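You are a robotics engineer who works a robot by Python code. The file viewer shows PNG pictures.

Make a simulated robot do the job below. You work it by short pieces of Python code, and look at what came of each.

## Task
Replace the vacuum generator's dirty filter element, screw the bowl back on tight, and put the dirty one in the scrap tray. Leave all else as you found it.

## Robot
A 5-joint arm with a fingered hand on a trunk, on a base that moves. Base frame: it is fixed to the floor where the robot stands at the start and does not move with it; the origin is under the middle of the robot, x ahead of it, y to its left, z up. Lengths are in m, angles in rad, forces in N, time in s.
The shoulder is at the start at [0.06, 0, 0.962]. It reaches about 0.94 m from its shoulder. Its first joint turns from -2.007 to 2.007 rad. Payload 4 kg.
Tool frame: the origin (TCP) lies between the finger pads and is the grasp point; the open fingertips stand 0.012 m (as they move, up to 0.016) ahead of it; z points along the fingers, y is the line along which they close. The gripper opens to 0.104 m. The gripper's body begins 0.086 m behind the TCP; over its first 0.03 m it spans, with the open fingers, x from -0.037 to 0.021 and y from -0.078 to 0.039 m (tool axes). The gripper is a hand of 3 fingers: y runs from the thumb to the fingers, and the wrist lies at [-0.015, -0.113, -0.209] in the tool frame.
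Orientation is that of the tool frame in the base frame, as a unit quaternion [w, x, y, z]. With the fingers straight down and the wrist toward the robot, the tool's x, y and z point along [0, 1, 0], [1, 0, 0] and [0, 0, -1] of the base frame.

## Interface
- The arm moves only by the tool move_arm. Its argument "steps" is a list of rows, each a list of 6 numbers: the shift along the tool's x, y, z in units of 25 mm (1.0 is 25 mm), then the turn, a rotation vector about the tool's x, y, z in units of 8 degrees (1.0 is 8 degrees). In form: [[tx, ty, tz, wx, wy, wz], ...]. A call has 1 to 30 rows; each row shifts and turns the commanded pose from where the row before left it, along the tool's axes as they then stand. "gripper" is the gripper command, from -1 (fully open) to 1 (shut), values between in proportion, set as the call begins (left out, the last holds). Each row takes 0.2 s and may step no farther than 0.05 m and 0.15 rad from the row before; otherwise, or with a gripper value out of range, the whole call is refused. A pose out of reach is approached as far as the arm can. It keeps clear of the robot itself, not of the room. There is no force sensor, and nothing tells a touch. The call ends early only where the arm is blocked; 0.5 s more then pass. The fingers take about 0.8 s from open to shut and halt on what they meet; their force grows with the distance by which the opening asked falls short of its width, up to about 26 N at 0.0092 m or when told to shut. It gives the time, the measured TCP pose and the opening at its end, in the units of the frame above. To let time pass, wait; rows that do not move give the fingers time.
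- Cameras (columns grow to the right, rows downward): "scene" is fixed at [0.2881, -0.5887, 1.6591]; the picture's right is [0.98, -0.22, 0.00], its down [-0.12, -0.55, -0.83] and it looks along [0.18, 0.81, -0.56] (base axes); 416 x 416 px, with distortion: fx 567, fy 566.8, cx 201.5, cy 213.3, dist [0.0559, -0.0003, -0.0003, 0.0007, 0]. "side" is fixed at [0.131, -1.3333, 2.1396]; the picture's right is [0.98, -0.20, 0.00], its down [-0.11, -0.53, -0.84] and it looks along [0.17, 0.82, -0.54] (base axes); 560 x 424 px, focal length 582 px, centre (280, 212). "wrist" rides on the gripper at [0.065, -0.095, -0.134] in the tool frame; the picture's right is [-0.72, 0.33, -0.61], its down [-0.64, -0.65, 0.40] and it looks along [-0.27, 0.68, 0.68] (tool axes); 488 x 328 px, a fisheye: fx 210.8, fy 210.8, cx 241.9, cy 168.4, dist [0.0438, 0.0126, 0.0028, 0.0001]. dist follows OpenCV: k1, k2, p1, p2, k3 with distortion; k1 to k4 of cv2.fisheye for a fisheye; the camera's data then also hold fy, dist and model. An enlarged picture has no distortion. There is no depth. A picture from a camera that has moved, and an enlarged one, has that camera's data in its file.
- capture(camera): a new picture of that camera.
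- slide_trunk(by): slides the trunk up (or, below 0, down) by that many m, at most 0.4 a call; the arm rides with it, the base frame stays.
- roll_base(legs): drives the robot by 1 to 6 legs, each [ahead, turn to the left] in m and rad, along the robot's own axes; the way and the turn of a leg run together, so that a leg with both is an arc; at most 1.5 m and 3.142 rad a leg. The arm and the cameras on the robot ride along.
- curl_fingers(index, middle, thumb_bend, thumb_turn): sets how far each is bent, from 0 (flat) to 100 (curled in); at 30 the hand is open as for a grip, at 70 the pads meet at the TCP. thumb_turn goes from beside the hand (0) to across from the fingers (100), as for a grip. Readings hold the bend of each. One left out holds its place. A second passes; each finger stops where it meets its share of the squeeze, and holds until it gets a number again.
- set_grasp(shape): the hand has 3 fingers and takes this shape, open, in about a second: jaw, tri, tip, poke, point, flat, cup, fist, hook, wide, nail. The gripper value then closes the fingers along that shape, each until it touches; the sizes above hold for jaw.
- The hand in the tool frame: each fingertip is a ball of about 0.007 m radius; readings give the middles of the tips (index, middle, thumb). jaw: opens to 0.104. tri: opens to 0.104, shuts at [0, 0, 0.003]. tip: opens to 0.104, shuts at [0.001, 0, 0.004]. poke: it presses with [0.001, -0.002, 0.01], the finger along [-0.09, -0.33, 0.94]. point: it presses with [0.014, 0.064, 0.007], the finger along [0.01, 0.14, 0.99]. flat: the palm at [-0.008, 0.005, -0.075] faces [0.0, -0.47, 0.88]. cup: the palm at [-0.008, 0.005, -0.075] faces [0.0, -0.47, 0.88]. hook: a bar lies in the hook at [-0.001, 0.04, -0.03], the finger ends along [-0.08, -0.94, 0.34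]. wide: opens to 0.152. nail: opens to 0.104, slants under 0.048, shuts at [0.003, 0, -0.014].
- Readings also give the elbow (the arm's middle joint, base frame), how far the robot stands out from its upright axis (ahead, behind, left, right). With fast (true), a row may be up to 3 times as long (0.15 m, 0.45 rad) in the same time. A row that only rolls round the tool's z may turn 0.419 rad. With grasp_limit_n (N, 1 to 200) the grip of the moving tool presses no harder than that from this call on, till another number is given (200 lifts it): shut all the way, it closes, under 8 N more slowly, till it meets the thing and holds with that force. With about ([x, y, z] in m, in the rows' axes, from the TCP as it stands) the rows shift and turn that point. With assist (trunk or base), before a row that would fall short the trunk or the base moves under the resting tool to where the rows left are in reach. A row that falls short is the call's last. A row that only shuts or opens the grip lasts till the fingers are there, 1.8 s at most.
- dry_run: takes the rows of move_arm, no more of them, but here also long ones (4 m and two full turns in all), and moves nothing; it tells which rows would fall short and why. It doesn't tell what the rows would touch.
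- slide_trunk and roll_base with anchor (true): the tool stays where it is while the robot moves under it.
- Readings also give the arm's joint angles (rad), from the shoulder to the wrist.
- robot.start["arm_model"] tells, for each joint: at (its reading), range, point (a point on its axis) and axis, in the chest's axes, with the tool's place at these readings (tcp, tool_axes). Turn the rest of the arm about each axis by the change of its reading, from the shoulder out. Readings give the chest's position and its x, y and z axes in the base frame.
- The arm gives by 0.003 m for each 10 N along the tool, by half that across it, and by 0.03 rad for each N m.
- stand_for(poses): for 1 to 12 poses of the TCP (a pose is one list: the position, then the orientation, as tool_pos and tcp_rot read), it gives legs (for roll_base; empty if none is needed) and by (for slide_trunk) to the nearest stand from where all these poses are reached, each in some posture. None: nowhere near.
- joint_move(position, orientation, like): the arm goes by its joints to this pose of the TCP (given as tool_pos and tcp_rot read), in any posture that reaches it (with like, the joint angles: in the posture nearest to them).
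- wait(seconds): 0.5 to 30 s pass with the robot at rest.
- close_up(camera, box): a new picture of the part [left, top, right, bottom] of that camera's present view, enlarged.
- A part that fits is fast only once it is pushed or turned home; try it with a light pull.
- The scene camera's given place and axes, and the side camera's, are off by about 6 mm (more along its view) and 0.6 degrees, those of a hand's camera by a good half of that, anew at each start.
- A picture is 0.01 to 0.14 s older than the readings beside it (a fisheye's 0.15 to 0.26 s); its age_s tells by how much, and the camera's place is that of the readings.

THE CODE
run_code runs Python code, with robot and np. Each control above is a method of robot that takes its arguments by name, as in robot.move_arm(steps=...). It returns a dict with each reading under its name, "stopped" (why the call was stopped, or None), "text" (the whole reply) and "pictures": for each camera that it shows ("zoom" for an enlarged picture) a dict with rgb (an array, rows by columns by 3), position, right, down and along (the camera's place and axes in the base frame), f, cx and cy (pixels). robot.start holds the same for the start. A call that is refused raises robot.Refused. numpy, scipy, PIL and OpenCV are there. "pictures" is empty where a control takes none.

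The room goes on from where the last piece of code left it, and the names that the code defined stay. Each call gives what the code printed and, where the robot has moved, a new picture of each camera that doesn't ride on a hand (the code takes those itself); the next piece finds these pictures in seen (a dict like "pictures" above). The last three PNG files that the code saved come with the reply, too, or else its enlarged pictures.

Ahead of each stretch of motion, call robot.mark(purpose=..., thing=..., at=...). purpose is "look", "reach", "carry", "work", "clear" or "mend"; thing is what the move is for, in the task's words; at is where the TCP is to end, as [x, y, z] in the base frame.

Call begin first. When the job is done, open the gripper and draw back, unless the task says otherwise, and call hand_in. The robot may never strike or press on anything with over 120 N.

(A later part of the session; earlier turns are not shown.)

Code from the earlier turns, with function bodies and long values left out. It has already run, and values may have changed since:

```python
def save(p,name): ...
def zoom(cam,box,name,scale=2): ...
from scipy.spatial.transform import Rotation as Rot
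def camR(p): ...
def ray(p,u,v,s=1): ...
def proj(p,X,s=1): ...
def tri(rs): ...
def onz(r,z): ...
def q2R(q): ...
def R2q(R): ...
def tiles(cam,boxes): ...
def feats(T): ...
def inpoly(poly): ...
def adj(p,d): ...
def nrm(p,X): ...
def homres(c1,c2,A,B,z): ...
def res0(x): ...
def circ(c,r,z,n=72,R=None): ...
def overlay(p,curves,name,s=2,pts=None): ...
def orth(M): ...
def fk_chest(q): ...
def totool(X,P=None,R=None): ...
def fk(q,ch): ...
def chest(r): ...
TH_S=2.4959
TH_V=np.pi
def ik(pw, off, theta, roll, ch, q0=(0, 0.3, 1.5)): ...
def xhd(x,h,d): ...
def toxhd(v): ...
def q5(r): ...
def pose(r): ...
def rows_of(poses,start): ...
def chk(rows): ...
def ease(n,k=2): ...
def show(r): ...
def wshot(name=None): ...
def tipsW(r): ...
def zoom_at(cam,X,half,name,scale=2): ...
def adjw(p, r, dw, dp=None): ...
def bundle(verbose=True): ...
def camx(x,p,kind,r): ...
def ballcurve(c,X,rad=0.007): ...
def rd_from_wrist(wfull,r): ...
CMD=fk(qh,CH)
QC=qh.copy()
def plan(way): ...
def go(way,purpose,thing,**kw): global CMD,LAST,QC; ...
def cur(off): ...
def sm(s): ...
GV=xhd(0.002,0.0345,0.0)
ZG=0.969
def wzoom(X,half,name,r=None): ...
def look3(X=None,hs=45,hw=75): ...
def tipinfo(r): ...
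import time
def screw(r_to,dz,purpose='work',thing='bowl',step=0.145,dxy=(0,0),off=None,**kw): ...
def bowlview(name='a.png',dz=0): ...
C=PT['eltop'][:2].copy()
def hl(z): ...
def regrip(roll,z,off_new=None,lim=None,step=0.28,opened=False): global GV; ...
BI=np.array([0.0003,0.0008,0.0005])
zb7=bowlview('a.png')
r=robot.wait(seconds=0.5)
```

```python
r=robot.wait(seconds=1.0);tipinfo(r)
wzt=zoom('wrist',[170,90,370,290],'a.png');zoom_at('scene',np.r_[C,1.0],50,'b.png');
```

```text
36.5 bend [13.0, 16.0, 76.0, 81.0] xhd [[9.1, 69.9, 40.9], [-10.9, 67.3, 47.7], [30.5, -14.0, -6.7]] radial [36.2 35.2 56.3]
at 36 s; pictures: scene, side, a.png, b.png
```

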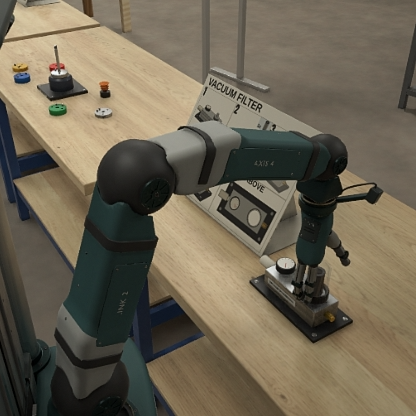

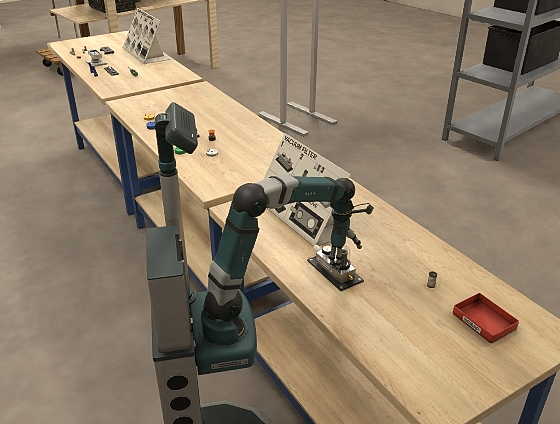

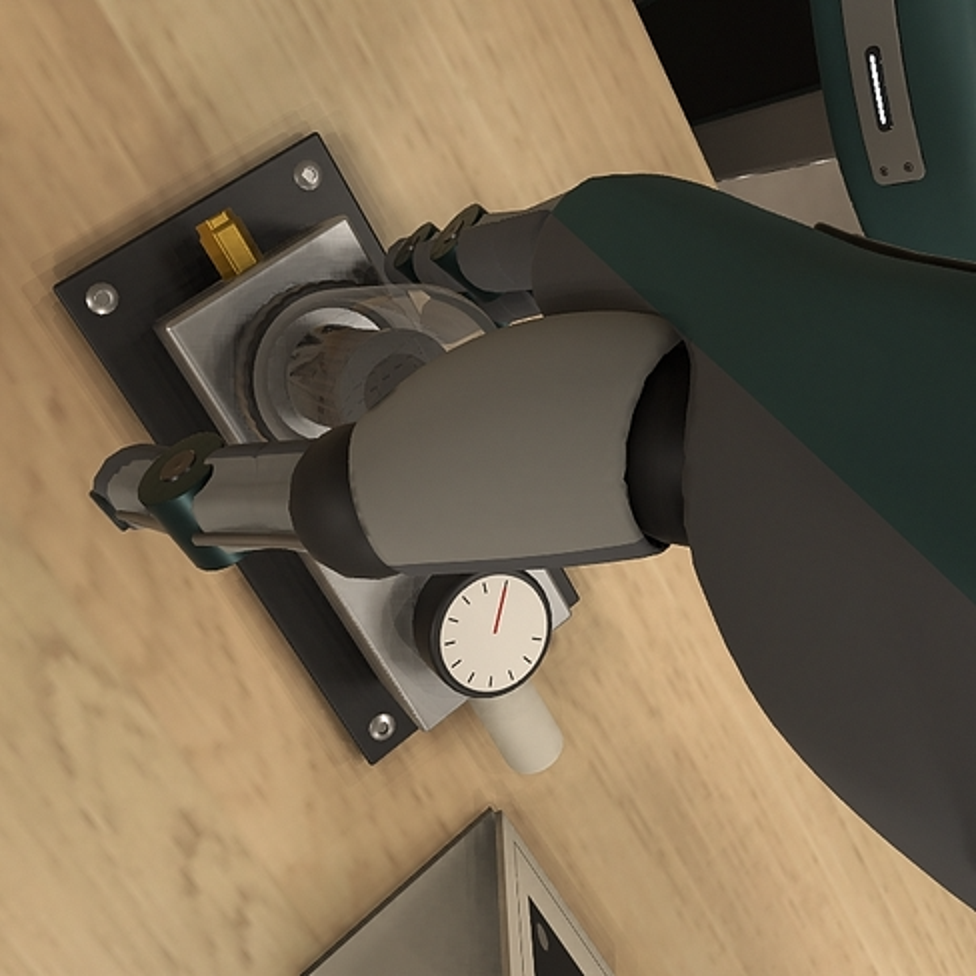

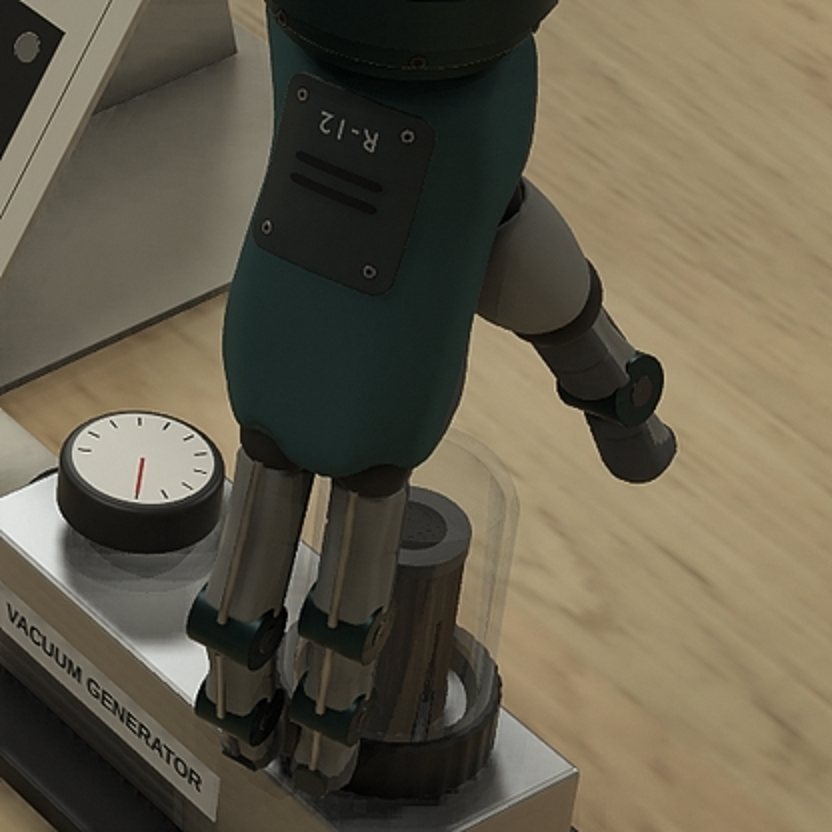

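```python
r=robot.move_arm(steps=[[0]*6]*4,grasp_limit_n=200);tipinfo(r)
r=robot.wait(seconds=0.7);tipinfo(r)
```

```text
37.4 bend [13.0, 16.0, 75.0, 100.0] xhd [[8.6, 70.0, 41.2], [-10.9, 67.3, 47.7], [3.1, 2.4, 1.2]] radial [36.1 35.2 32.1]
38.1 bend [13.0, 16.0, 76.0, 98.0] xhd [[8.6, 70.0, 41.2], [-10.9, 67.3, 47.7], [2.0, 3.5, 1.9]] radial [36.1 35.2 31. ]
at 38 s; pictures: scene, side
```

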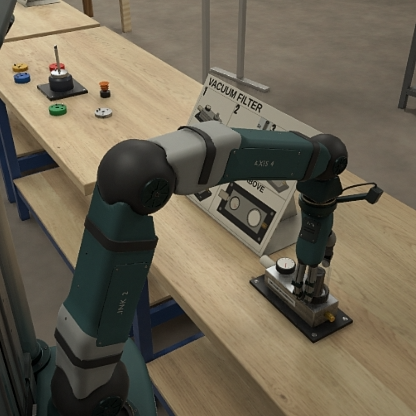

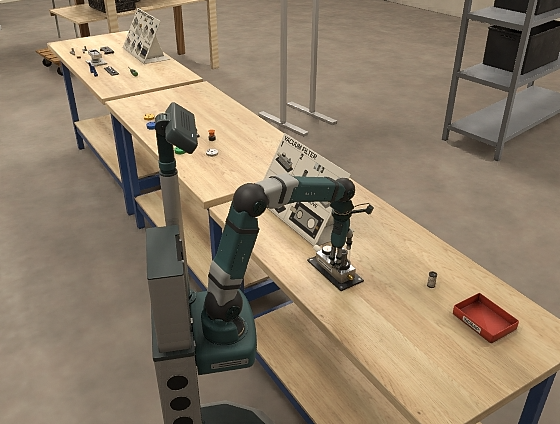

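```python
robot.mark(purpose='work',thing='bowl',at=[float(v) for v in CMD[0]])
r=robot.curl_fingers(index=21,middle=22,thumb_bend=79,thumb_turn=100);tipinfo(r);show(r)
p,R=pose(r);print((p-CMD[0])*1000,Rot.from_matrix(R@CMD[1].T).as_rotvec())
```

```text
39.4 bend [18.0, 22.0, 80.0, 85.0] xhd [[5.3, 63.3, 41.3], [-12.9, 56.3, 45.1], [13.2, 7.6, 1.4]] radial [29.  26.4 29.2]
{'stopped': None, 'time': 39.4, 'tool_pos': [0.69, 0.1935, 0.9689], 'tcp_rot': [-0.278, 0.853, -0.42, 0.136], 'finger_gap': 0.0537, 'bend': [18.0, 22.0, 80.0, 85.0], 'joint angles': [-0.417, 0.215, 0.0, 1.691, 0.0, 1.255, 2.902], 'chest position': [0.1797, 0.0009, 0.9614]}
tips [[0.0053, 0.0754, -0.0051], [-0.0129, 0.0721, 0.0021], [0.0132, 0.0069, -0.0034]]
[-1.6427  2.384  -1.3092] [-0.0091  0.0141  0.0006]
at 39 s; pictures: scene, side
```

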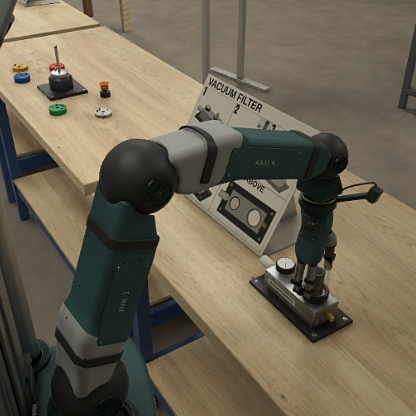

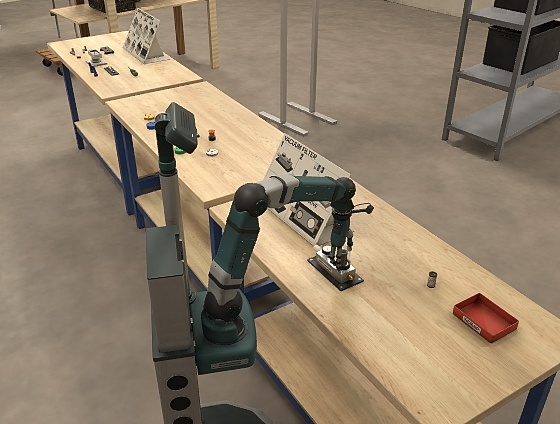

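```python
def rise(z):
    g=z['rgb'].astype(float).mean(2)[40:130,150:220];m=g>190
    if m.sum()<20: return None
    y,x=np.argwhere(m).mean(0)+[40,150];return round((96.9-y)/2.48,2),round(x-182,1),int(m.sum())
r=screw(0.3,0.0014);tipinfo(r);time.sleep(0.15)
zb8=bowlview('a.png');print(rise(zb8))
if rise(zb8) and rise(zb8)[0]<3.2:
    r=screw(-2.9,0.0016);tipinfo(r);time.sleep(0.15)
    zb9=bowlview('b.png');print(rise(zb9))
```

```text
t 43.6 (19, np.float64(0.004931579355556423), np.float64(0.1420955092445841)) err mm [-0.6 -0.1 -1.7] rot [0.002 0.001 0.003] q [-0.333  0.202  1.702  1.237  0.295] dq [-0.    -0.003  0.005 -0.003 -0.005] gap 0.0604 [16.0, 17.0, 85.0, 64.0]
43.6 bend [16.0, 17.0, 85.0, 64.0] xhd [[13.9, 64.8, 40.9], [-2.3, 65.8, 47.2], [25.5, 3.6, -1.1]] radial [32.6 31.5 38.9]
(np.float64(2.31), np.float64(0.4), 165)
t 48.8 (24, np.float64(0.0050291405224641), np.float64(0.14491472376624326)) err mm [-1.5  0.4 -1.4] rot [-0.004  0.006  0.001] q [-0.417  0.232  1.66   1.257 -2.899] dq [-0.003  0.004 -0.002  0.005  0.001] gap 0.0598 [16.0, 20.0, 88.0, 64.0]
48.8 bend [16.0, 20.0, 88.0, 64.0] xhd [[13.0, 65.5, 40.8], [-9.1, 60.9, 45.5], [24.9, 4.4, -0.8]] radial [32.9 28.6 37.8]
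(np.float64(3.18), np.float64(0.8), 161)
at 49 s; pictures: scene, side, a.png, b.png
```

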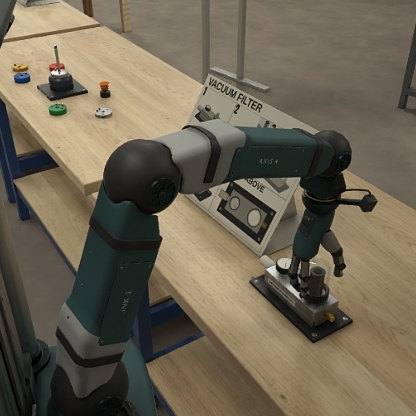

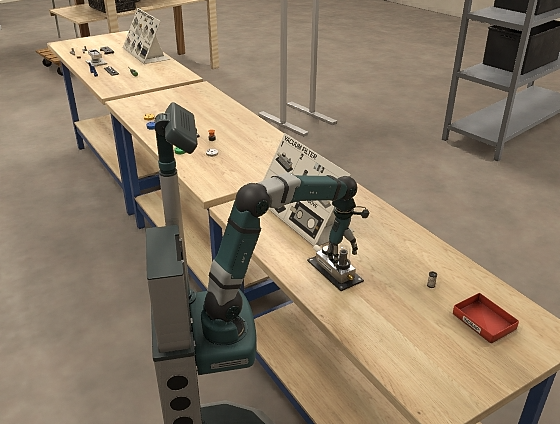

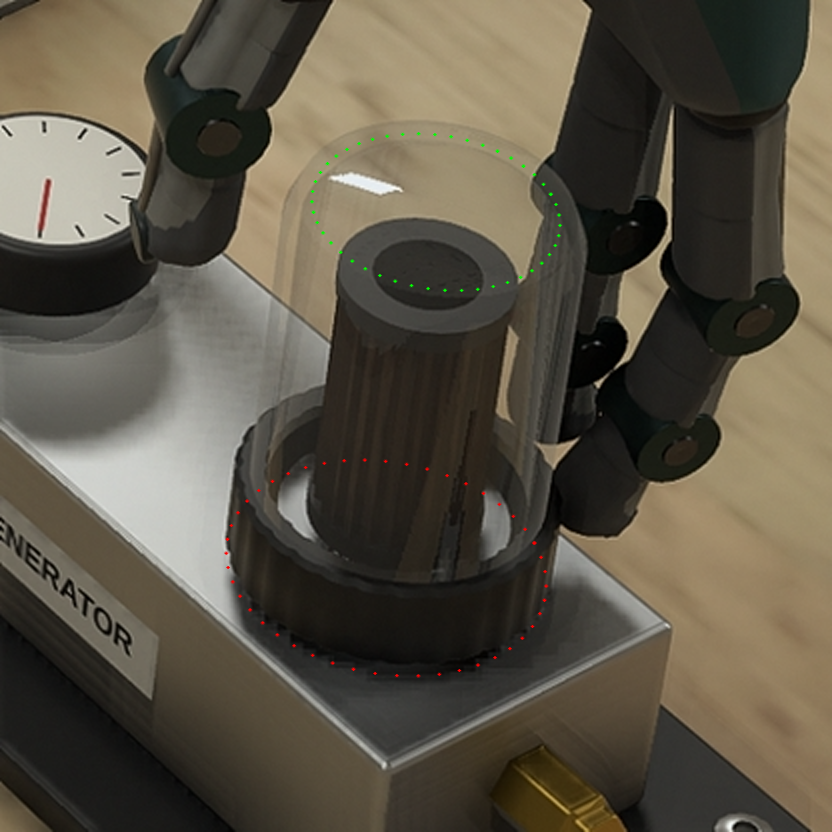

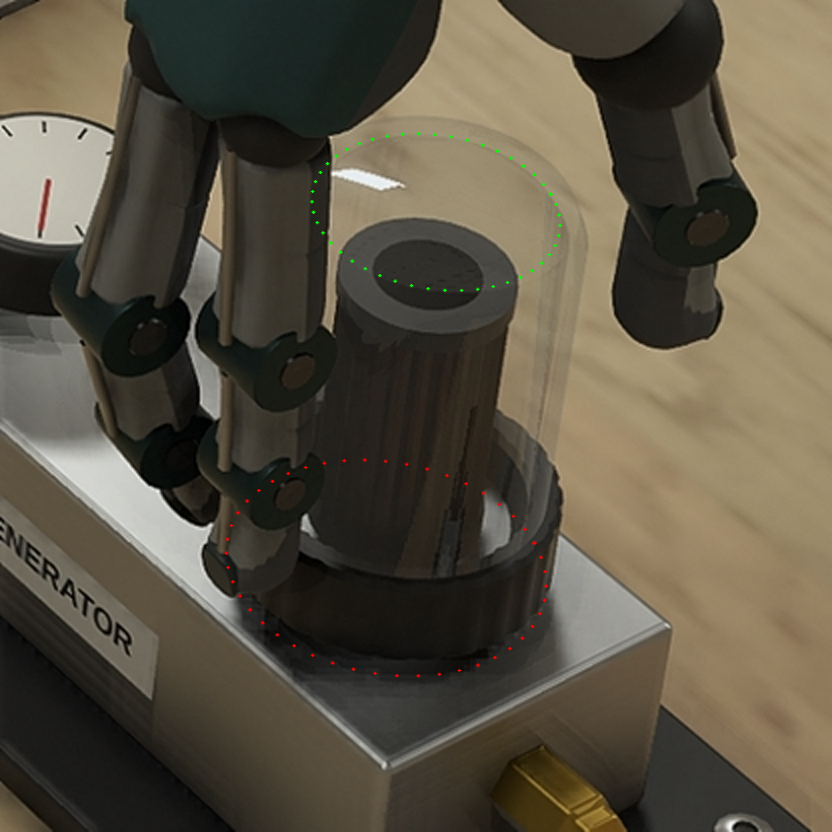

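```python
def regrip(roll,z,off_new=None,step=0.3):
    global GV
    robot.mark(purpose='work',thing='bowl',at=[float(v) for v in CMD[0]])
    r=robot.curl_fingers(index=10,middle=12,thumb_bend=71,thumb_turn=100);tipinfo(r)
    tp=toxhd(r['fingertips']);assert (np.hypot(tp[:,0]-.003,tp[:,1]-.0345)>0.034).all()
    if off_new is not None: GV=off_new
    p0=cur(GV);tg=np.r_[C,z]-BI;r0=QC[4];n=int(np.ceil(abs(roll-r0)/step))+2
    r=go([(p0+(tg-p0)*s,GV,TH_V,r0+(roll-r0)*s) for s in ease(n,3)],'work','bowl',fast=True);tipinfo(r)
    return r
r=regrip(2.9,ZG+0.0032,xhd(0.003,0.033,0))
zb10=bowlview('a.png');print(rise(zb10))
```

```text
50.1 bend [10.0, 12.0, 33.0, 62.0] xhd [[9.3, 73.7, 41.0], [-10.9, 75.1, 49.5], [30.1, -12.2, -7.6]] radial [39.8 42.6 54.5]
t 55.0 (22, np.float64(0.01003633792811777), np.float64(0.30141395009836197)) err mm [ 0.9 -0.9  0.2] rot [-0.001  0.001  0.003] q [-0.41   0.202  1.7    1.241  2.896] dq [ 0.     0.002 -0.003  0.003 -0.004] gap 0.0903 [10.0, 12.0, 76.0, 100.0]
55.0 bend [10.0, 12.0, 76.0, 100.0] xhd [[9.4, 74.2, 41.8], [-10.9, 75.1, 49.5], [-2.0, -18.8, -7.1]] radial [40.4 42.6 53.4]
None
at 55 s; pictures: scene, side, a.png
```

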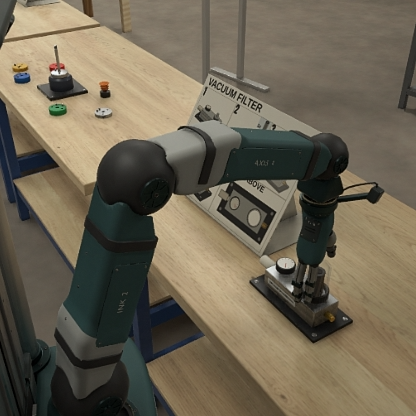

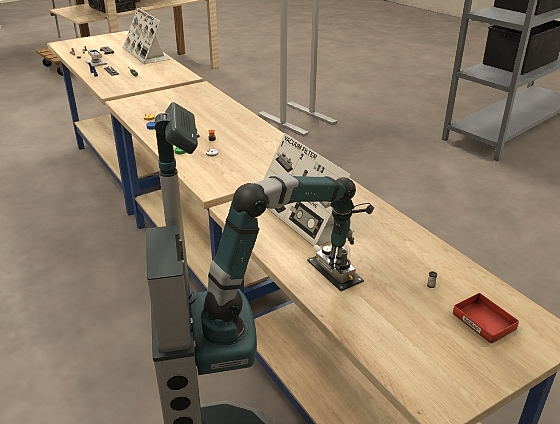

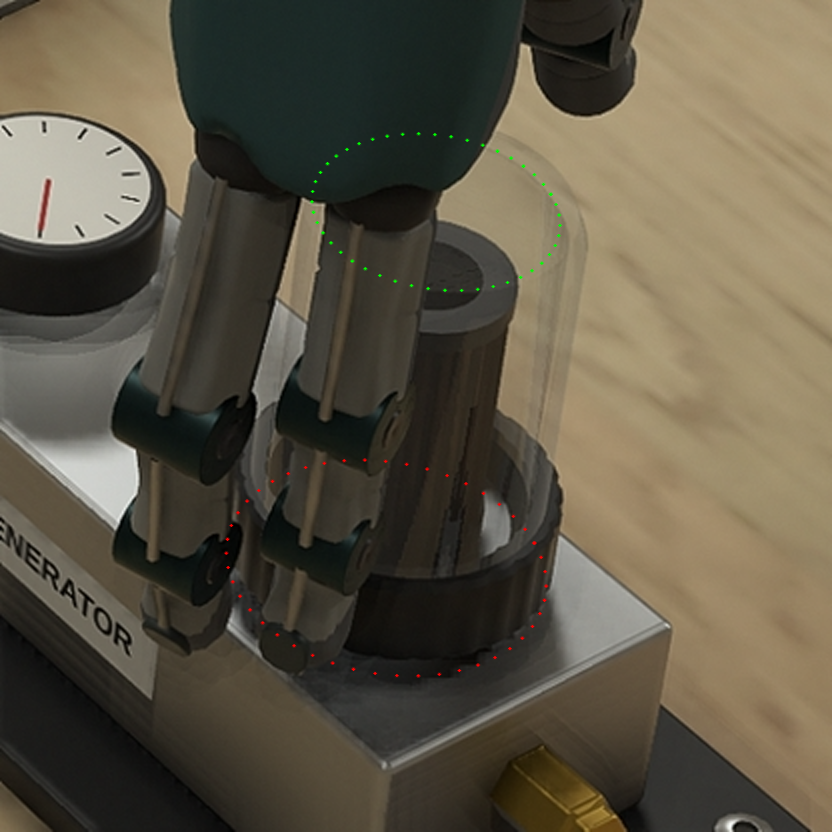

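```python
r=robot.curl_fingers(index=23,middle=24,thumb_bend=82);tipinfo(r)
r=robot.wait(seconds=0.6);tipinfo(r)
p,R=pose(r);print((p-CMD[0])*1000,Rot.from_matrix(R@CMD[1].T).as_rotvec(), toxhd(totool(np.r_[C,.97],p,R)))
```

```text
56.3 bend [22.0, 24.0, 78.0, 100.0] xhd [[7.0, 56.1, 39.7], [-12.0, 54.5, 44.0], [2.7, 0.8, 0.6]] radial [22.2 24.4 33.7]
56.9 bend [22.0, 23.0, 83.0, 100.0] xhd [[7.3, 57.8, 40.7], [-10.9, 56.1, 44.9], [2.8, 2.3, 2.1]] radial [23.9 25.1 32.2]
[-1.8285 -1.3382 -0.7087] [-0.0108  0.0248  0.0024] [0.0025 0.03   0.0018]
at 57 s; pictures: scene, side
```

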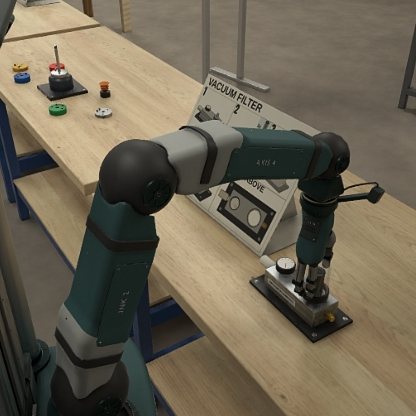

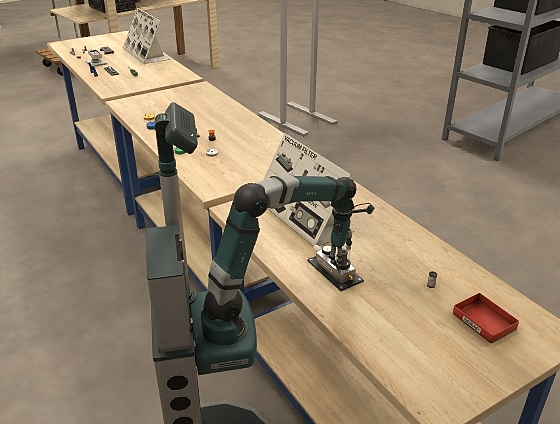

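```python
r=screw(0.3,0.0015);tipinfo(r);time.sleep(0.15)
zb11=bowlview('a.png');print(rise(zb11))
if rise(zb11) and rise(zb11)[0]<4.3 and abs(rise(zb11)[1])<3:
    r=screw(-2.9,0.0016);tipinfo(r);time.sleep(0.15)
    zb12=bowlview('b.png');print(rise(zb12))
```

```text
t 61.1 (19, np.float64(0.0047238283081075935), np.float64(0.14265777976506597)) err mm [ 1.2 -0.1 -0.5] rot [ 0.005 -0.013  0.005] q [-0.335  0.201  1.698  1.229  0.293] dq [-0.001 -0.008  0.01  -0.016 -0.007] gap 0.0521 [21.0, 21.0, 79.0, 100.0]
61.1 bend [21.0, 21.0, 79.0, 100.0] xhd [[8.2, 58.0, 40.6], [-10.4, 58.5, 45.7], [1.2, 5.3, 1.4]] radial [24.3 27.  29.2]
(np.float64(3.83), np.float64(2.7), 146)
t 66.3 (24, np.float64(0.004789151275891161), np.float64(0.14464021180758616)) err mm [-1.   0.2 -0.4] rot [-0.009  0.02   0.006] q [-0.414  0.234  1.651  1.278 -2.906] dq [-0.001  0.012 -0.014  0.024 -0.006] gap 0.0505 [22.0, 22.0, 81.0, 100.0]
66.3 bend [22.0, 22.0, 81.0, 100.0] xhd [[10.4, 56.8, 40.4], [-10.3, 58.7, 45.5], [-2.6, 6.3, 2.3]] radial [23.8 27.2 28.6]
(np.float64(5.01), np.float64(1.4), 160)
at 66 s; pictures: scene, side, a.png, b.png
```

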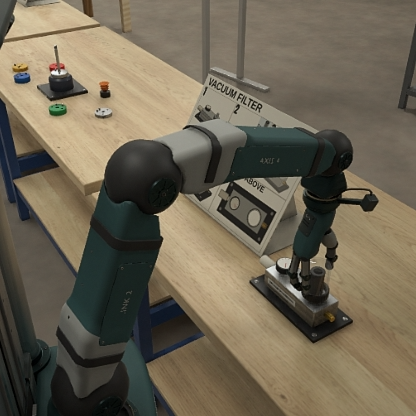

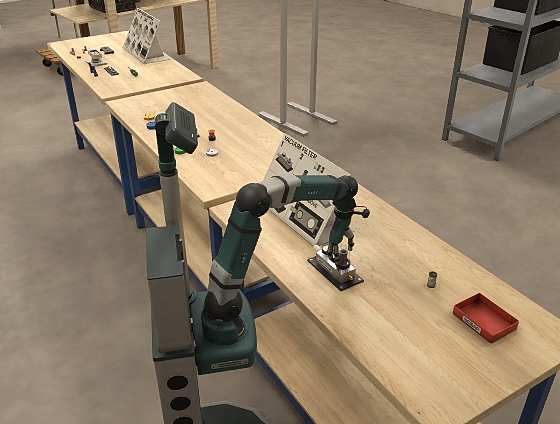

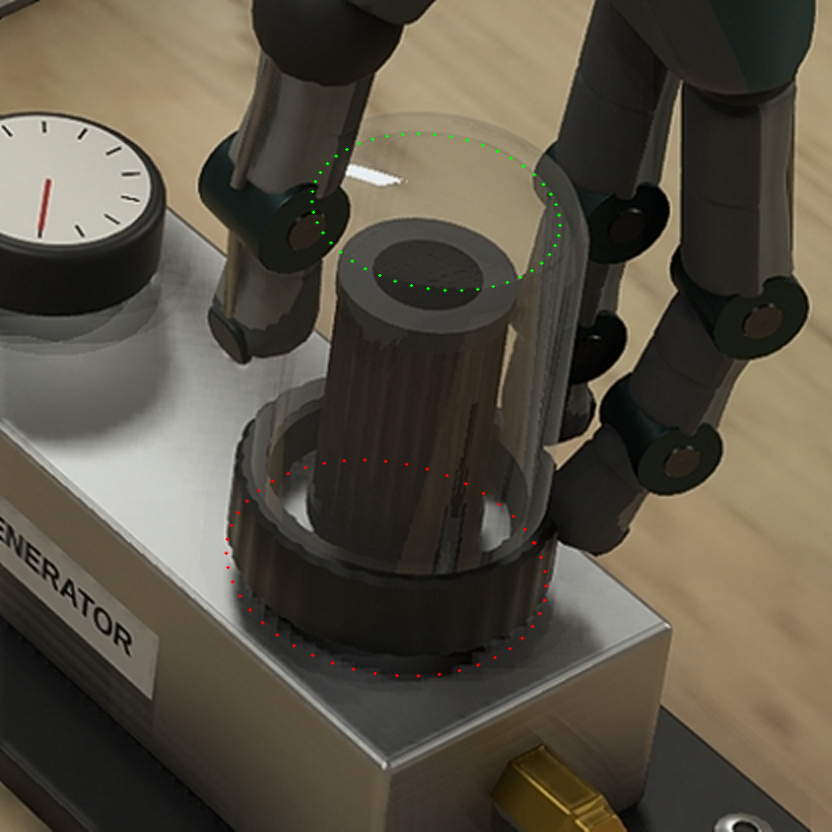

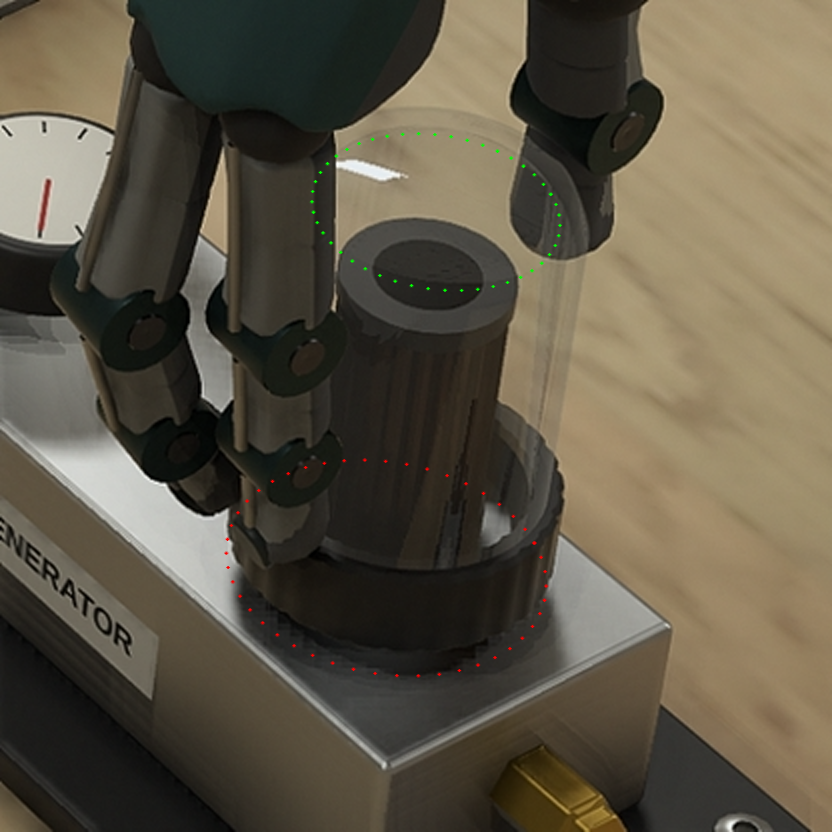

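```python
def close_bowl(i=23,m=24,t=82):
    r=robot.curl_fingers(index=i,middle=m,thumb_bend=t)
    r=robot.wait(seconds=0.5);tipinfo(r)
    p,R=pose(r);print('defl',((p-CMD[0])*1000).round(1),Rot.from_matrix(R@CMD[1].T).as_rotvec().round(3));return r
r=regrip(2.9,ZG+0.0050)
assert abs(toxhd(r['fingertips'])[2,0])<0.008
r=close_bowl()
r=screw(0.3,0.0015);tipinfo(r);time.sleep(0.15)
zb13=bowlview('a.png');print(rise(zb13))
```

```text
67.5 bend [10.0, 12.0, 83.0, 100.0] xhd [[9.4, 75.3, 40.5], [-10.5, 74.8, 48.8], [-1.3, -14.0, -5.0]] radial [41.5 42.2 48.7]
t 72.2 (22, np.float64(0.009948663213036214), np.float64(0.30136902610779187)) err mm [ 0.2  2.2 -1.4] rot [ 0.    -0.001  0.   ] q [-0.414  0.201  1.7    1.239  2.899] dq [-0.004  0.002  0.    -0.004 -0.001] gap 0.0922 [10.0, 12.0, 78.0, 100.0]
72.2 bend [10.0, 12.0, 78.0, 100.0] xhd [[9.4, 75.3, 40.5], [-10.5, 74.8, 48.8], [-1.6, -19.0, -7.5]] radial [41.5 42.2 53.7]
74.0 bend [20.0, 22.0, 80.0, 100.0] xhd [[6.0, 60.9, 40.9], [-10.5, 56.5, 45.3], [2.6, 3.8, 1.7]] radial [26.7 25.3 30.7]
defl [-1.4  1.1 -3.3] [-0.008  0.016  0.002]
t 78.3 (19, np.float64(0.004723828325970154), np.float64(0.14265778028521953)) err mm [ 1.7  0.7 -1.7] rot [ 0.001  0.    -0.01 ] q [-0.335  0.206  1.689  1.243  0.309] dq [-0.001 -0.001  0.005 -0.007  0.009] gap 0.0558 [20.0, 22.0, 75.0, 100.0]
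78.3 bend [20.0, 22.0, 75.0, 100.0] xhd [[6.5, 60.9, 40.3], [-11.8, 58.3, 45.3], [1.3, 4.0, 0.1]] radial [26.8 27.5 30.5]
(np.float64(5.74), np.float64(2.5), 150)
at 78 s; pictures: scene, side, a.png
```

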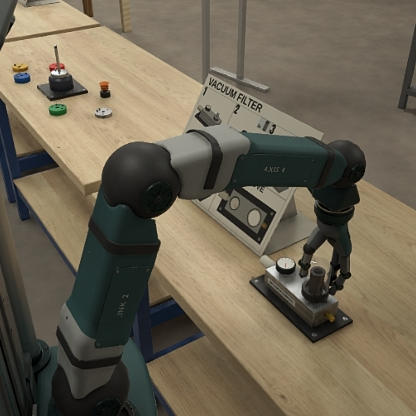

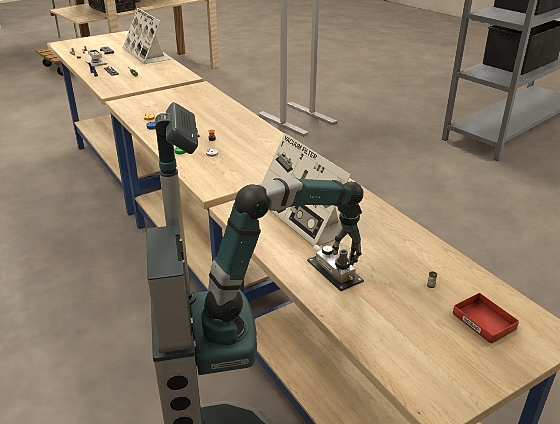

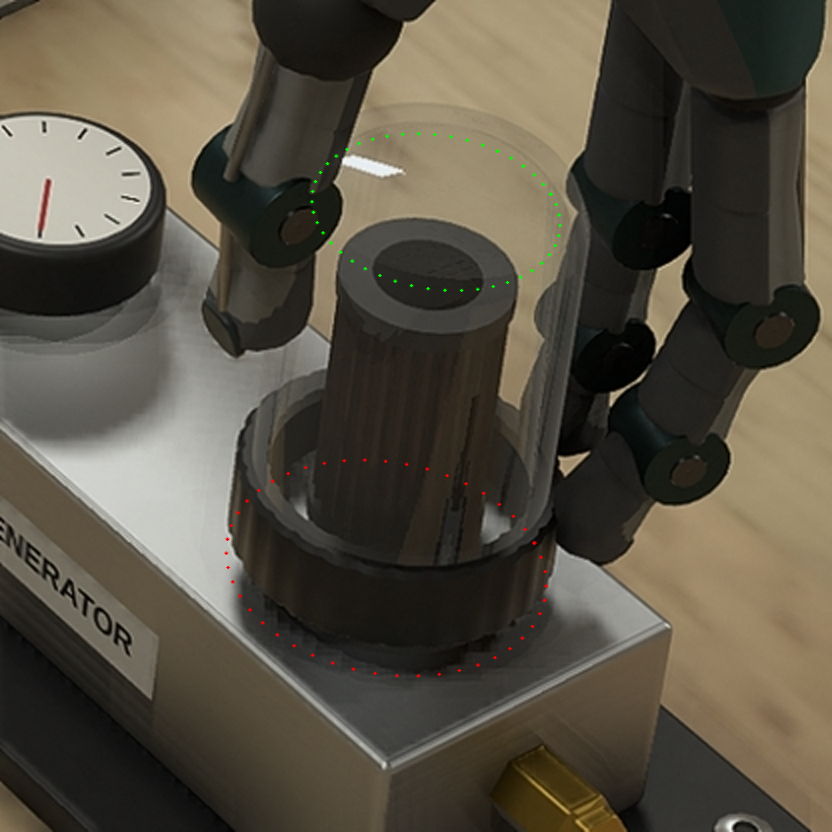

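```python
r=screw(-2.9,0.003);tipinfo(r);time.sleep(0.15)
zb14=bowlview('a.png');print(rise(zb14))
```

```text
t 83.5 (24, np.float64(0.004790434148907231), np.float64(0.14464023836524212)) err mm [-3.2  1.5 -1.3] rot [-0.006  0.009 -0.009] q [-0.421  0.22   1.66   1.271 -2.887] dq [-0.008 -0.     0.002  0.008  0.013] gap 0.0497 [22.0, 24.0, 77.0, 100.0]
83.5 bend [22.0, 24.0, 77.0, 100.0] xhd [[6.7, 59.2, 39.4], [-11.0, 55.0, 43.3], [4.9, 7.2, 0.7]] radial [25.2 24.3 27.4]
(np.float64(10.11), np.float64(6.1), 178)
at 84 s; pictures: scene, side, a.png
```

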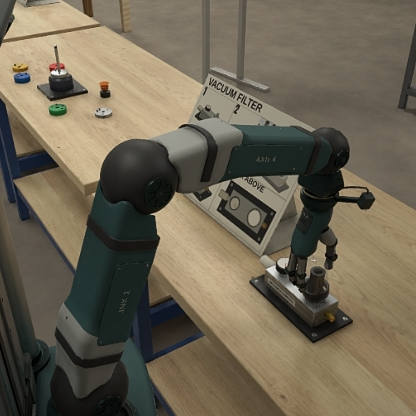

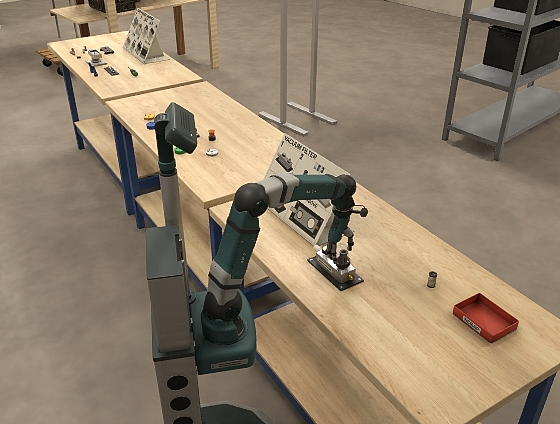

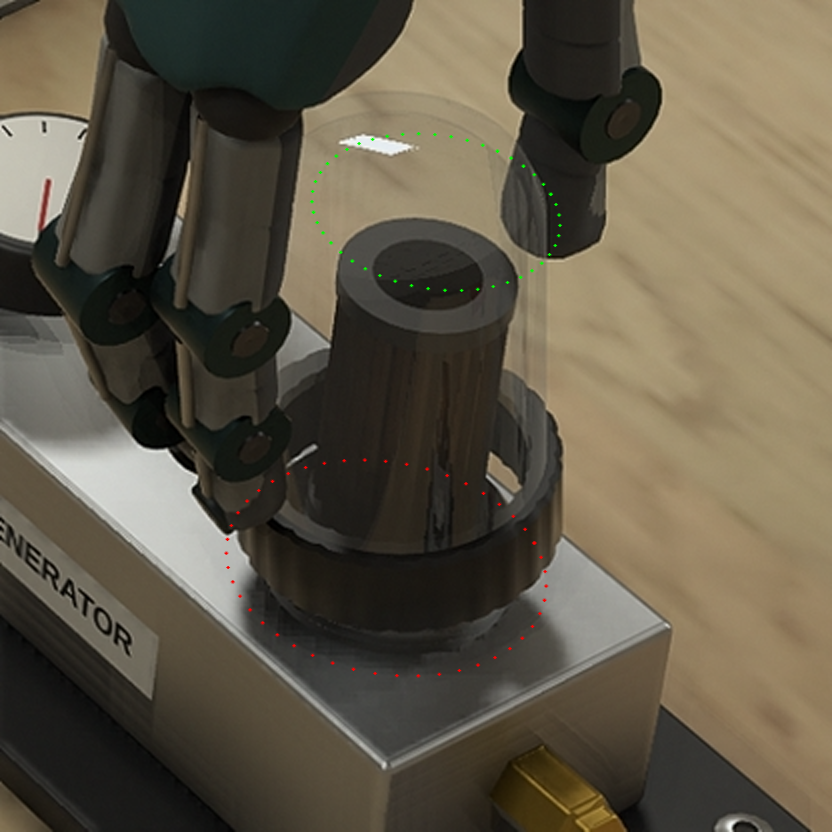

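```python
p0=cur(GV)
r=go([(p0-[0,0,0.0035*s],GV,TH_V,QC[4]) for s in (.4,.8,1)],'clear','bowl');tipinfo(r)
r=robot.curl_fingers(index=10,middle=12,thumb_bend=71,thumb_turn=100);tipinfo(r);time.sleep(0.15)
zb15=bowlview('a.png',dz=0.006);print(rise(zb15))
zoom_at('side',np.r_[C,.955],36,'b.png');
```

```text
t 84.4 (3, np.float64(0.0014000000053108943), np.float64(6.550813686575595e-07)) err mm [-4.1  2.5  1.3] rot [-0.008  0.013 -0.008] q [-0.421  0.229  1.655  1.274 -2.889] dq [-0.008  0.006 -0.01   0.02   0.011] gap 0.0498 [22.0, 24.0, 77.0, 100.0]
84.4 bend [22.0, 24.0, 77.0, 100.0] xhd [[6.7, 59.2, 39.4], [-11.0, 55.0, 43.3], [4.9, 7.2, 0.7]] radial [25.2 24.3 27.4]
85.7 bend [10.0, 12.0, 79.0, 100.0] xhd [[10.2, 75.3, 40.8], [-11.1, 74.4, 48.8], [0.5, -5.8, -1.3]] radial [41.6 42.  40.3]
(np.float64(5.76), np.float64(1.6), 164)
at 86 s; pictures: scene, side, a.png, b.png
```

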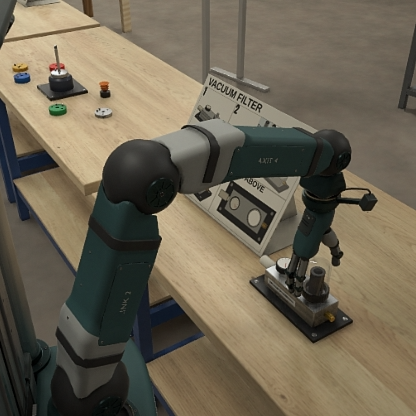

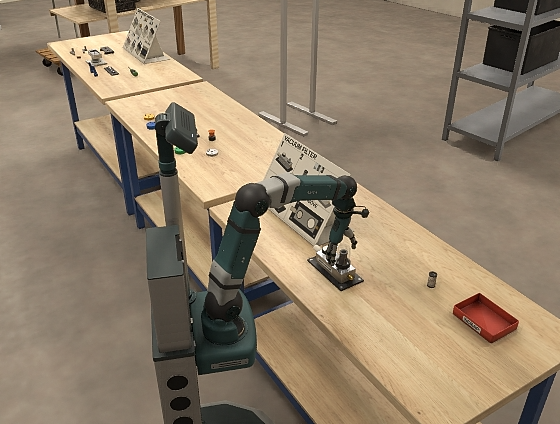

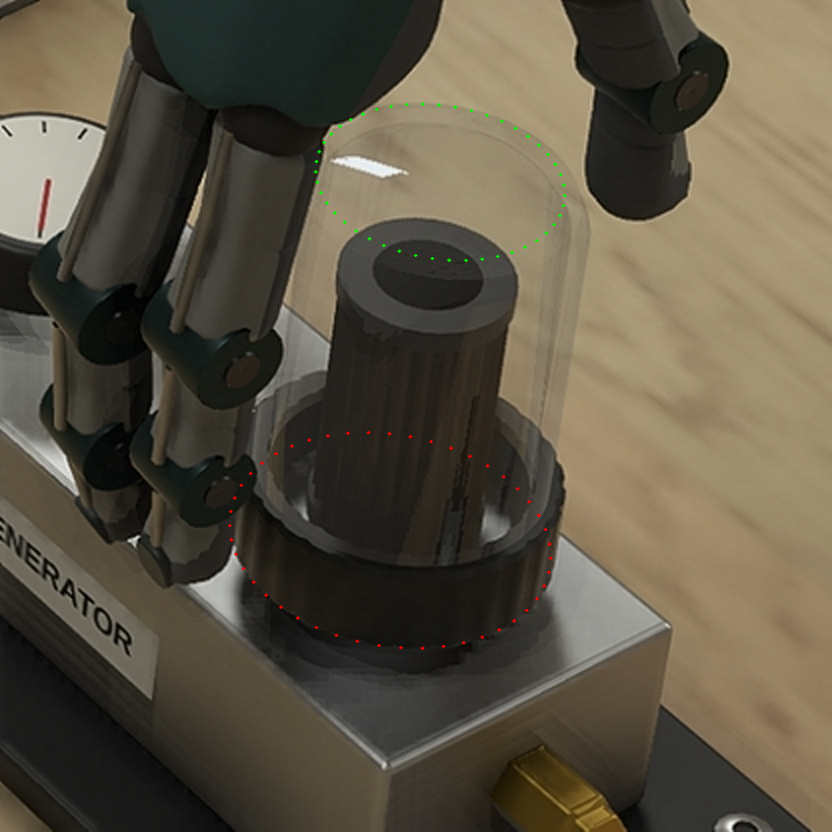

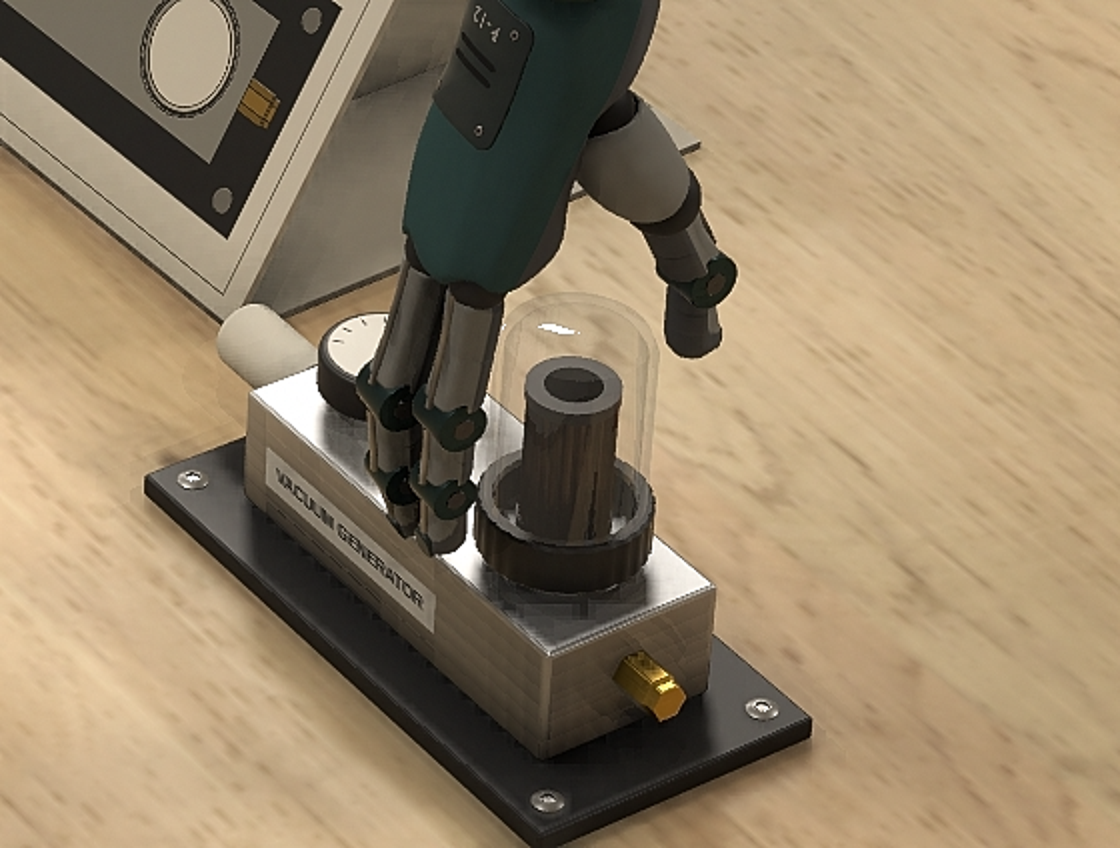

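```python
GS=np.array([-0.002,0,0.])
def clear_cyl(P,tips,c,rad,ztop):
    out=[]
    for p,R in P:
        T=p+np.array(tips)@R.T;dr=np.hypot(*(T[:,:2]-c).T)-rad;dz=T[:,2]-ztop
        out.append((np.where((dr>0)&(dz>0),np.hypot(dr,dz),np.maximum(dr,dz))-0.007).min())
    return (np.array(out)*1000).round(0)
BI=np.array([0.0002,0.0008,-0.0002])
p0=cur(GV);r0=QC[4];tg=np.r_[C,1.048]-BI
wayA=[(p0+(tg-p0)*s,GV,TH_V,r0*(1-s)) for s in ease(12,2)]
ZBG=0.964
wayB=[]
for s in ease(12,2):
    a=sm(s/0.65);b=sm((s-0.2)/0.8)
    wayB.append((np.r_[C,1.048+(ZBG-1.048)*b]-BI,GV+(GS-GV)*a,TH_V+(TH_S-TH_V)*a,0))
P,Q=plan(wayA+wayB)
print(chk(rows_of(P[:12],CMD)),chk(rows_of(P[12:],P[11])))
print(clear_cyl(P[:12],[[.0094,.085,-.013],[-.0105,.089,-.006],[0,-.02,.006]],C,.0232,.9885))
print(clear_cyl(P[12:],[[.006,.051,.005],[-.011,.051,.005],[0,-.052,.004]],C,.0232,.9885));print(Q[-1])
```

```text
(12, np.float64(0.011252988439305955), np.float64(0.27399887907603665)) (12, np.float64(0.013699437917275337), np.float64(0.1326811299671009))
[13. 13. 13. 13. 13. 12. 12. 12. 12. 13. 15. 16.]
[18. 19. 21. 22. 24. 25. 23. 21. 21. 21. 21. 21.]
[-0.3445 -0.0724  2.1213  0.447   0.    ]
at 86 s; pictures: none, as the robot has not moved
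```

```python
r=go(wayA,'reach','bowl',fast=True)
r=go(wayB,'reach','bowl',gripper=-0.7);show(r);time.sleep(0.3)
s8,d8,wz8,w8=look3();r8=r
print(totool(np.r_[C,ZBG],*pose(r)))
```

```text
t 88.5 (12, np.float64(0.011252988439305955), np.float64(0.27399887907603665)) err mm [ 1.   1.1 -1.5] rot [ 0.001 -0.002 -0.004] q [-0.337  0.199  1.491  1.45   0.005] dq [-0.003 -0.     0.003 -0.005  0.005] gap 0.0775 [10.0, 12.0, 75.0, 100.0]
t 91.4 (12, np.float64(0.013699437917275337), np.float64(0.1326811299671009)) err mm [ 0.6  0.6 -1.1] rot [-0.002  0.001  0.003] q [-0.347 -0.07   2.121  0.447 -0.002] dq [-0.003  0.002 -0.     0.    -0.002] gap 0.088 [36.0, 36.0, 36.0, 98.0]
{'stopped': None, 'time': 91.4, 'tool_pos': [0.6668, 0.1694, 0.9631], 'tcp_rot': [0.0, 0.574, 0.819, -0.001], 'finger_gap': 0.088, 'bend': [36.0, 36.0, 36.0, 98.0], 'joint angles': [-0.347, -0.07, 0.0, 2.121, 0.0, 0.447, -0.002], 'chest position': [0.1801, -0.0, 0.9617]}
tips [[0.0054, 0.0505, 0.0039], [-0.0106, 0.0507, 0.0045], [-0.0001, -0.0521, 0.0027]]
[-0.0017 -0.0004 -0.0009]
at 91 s; pictures: scene, side, a.png, b.png, c.png
```

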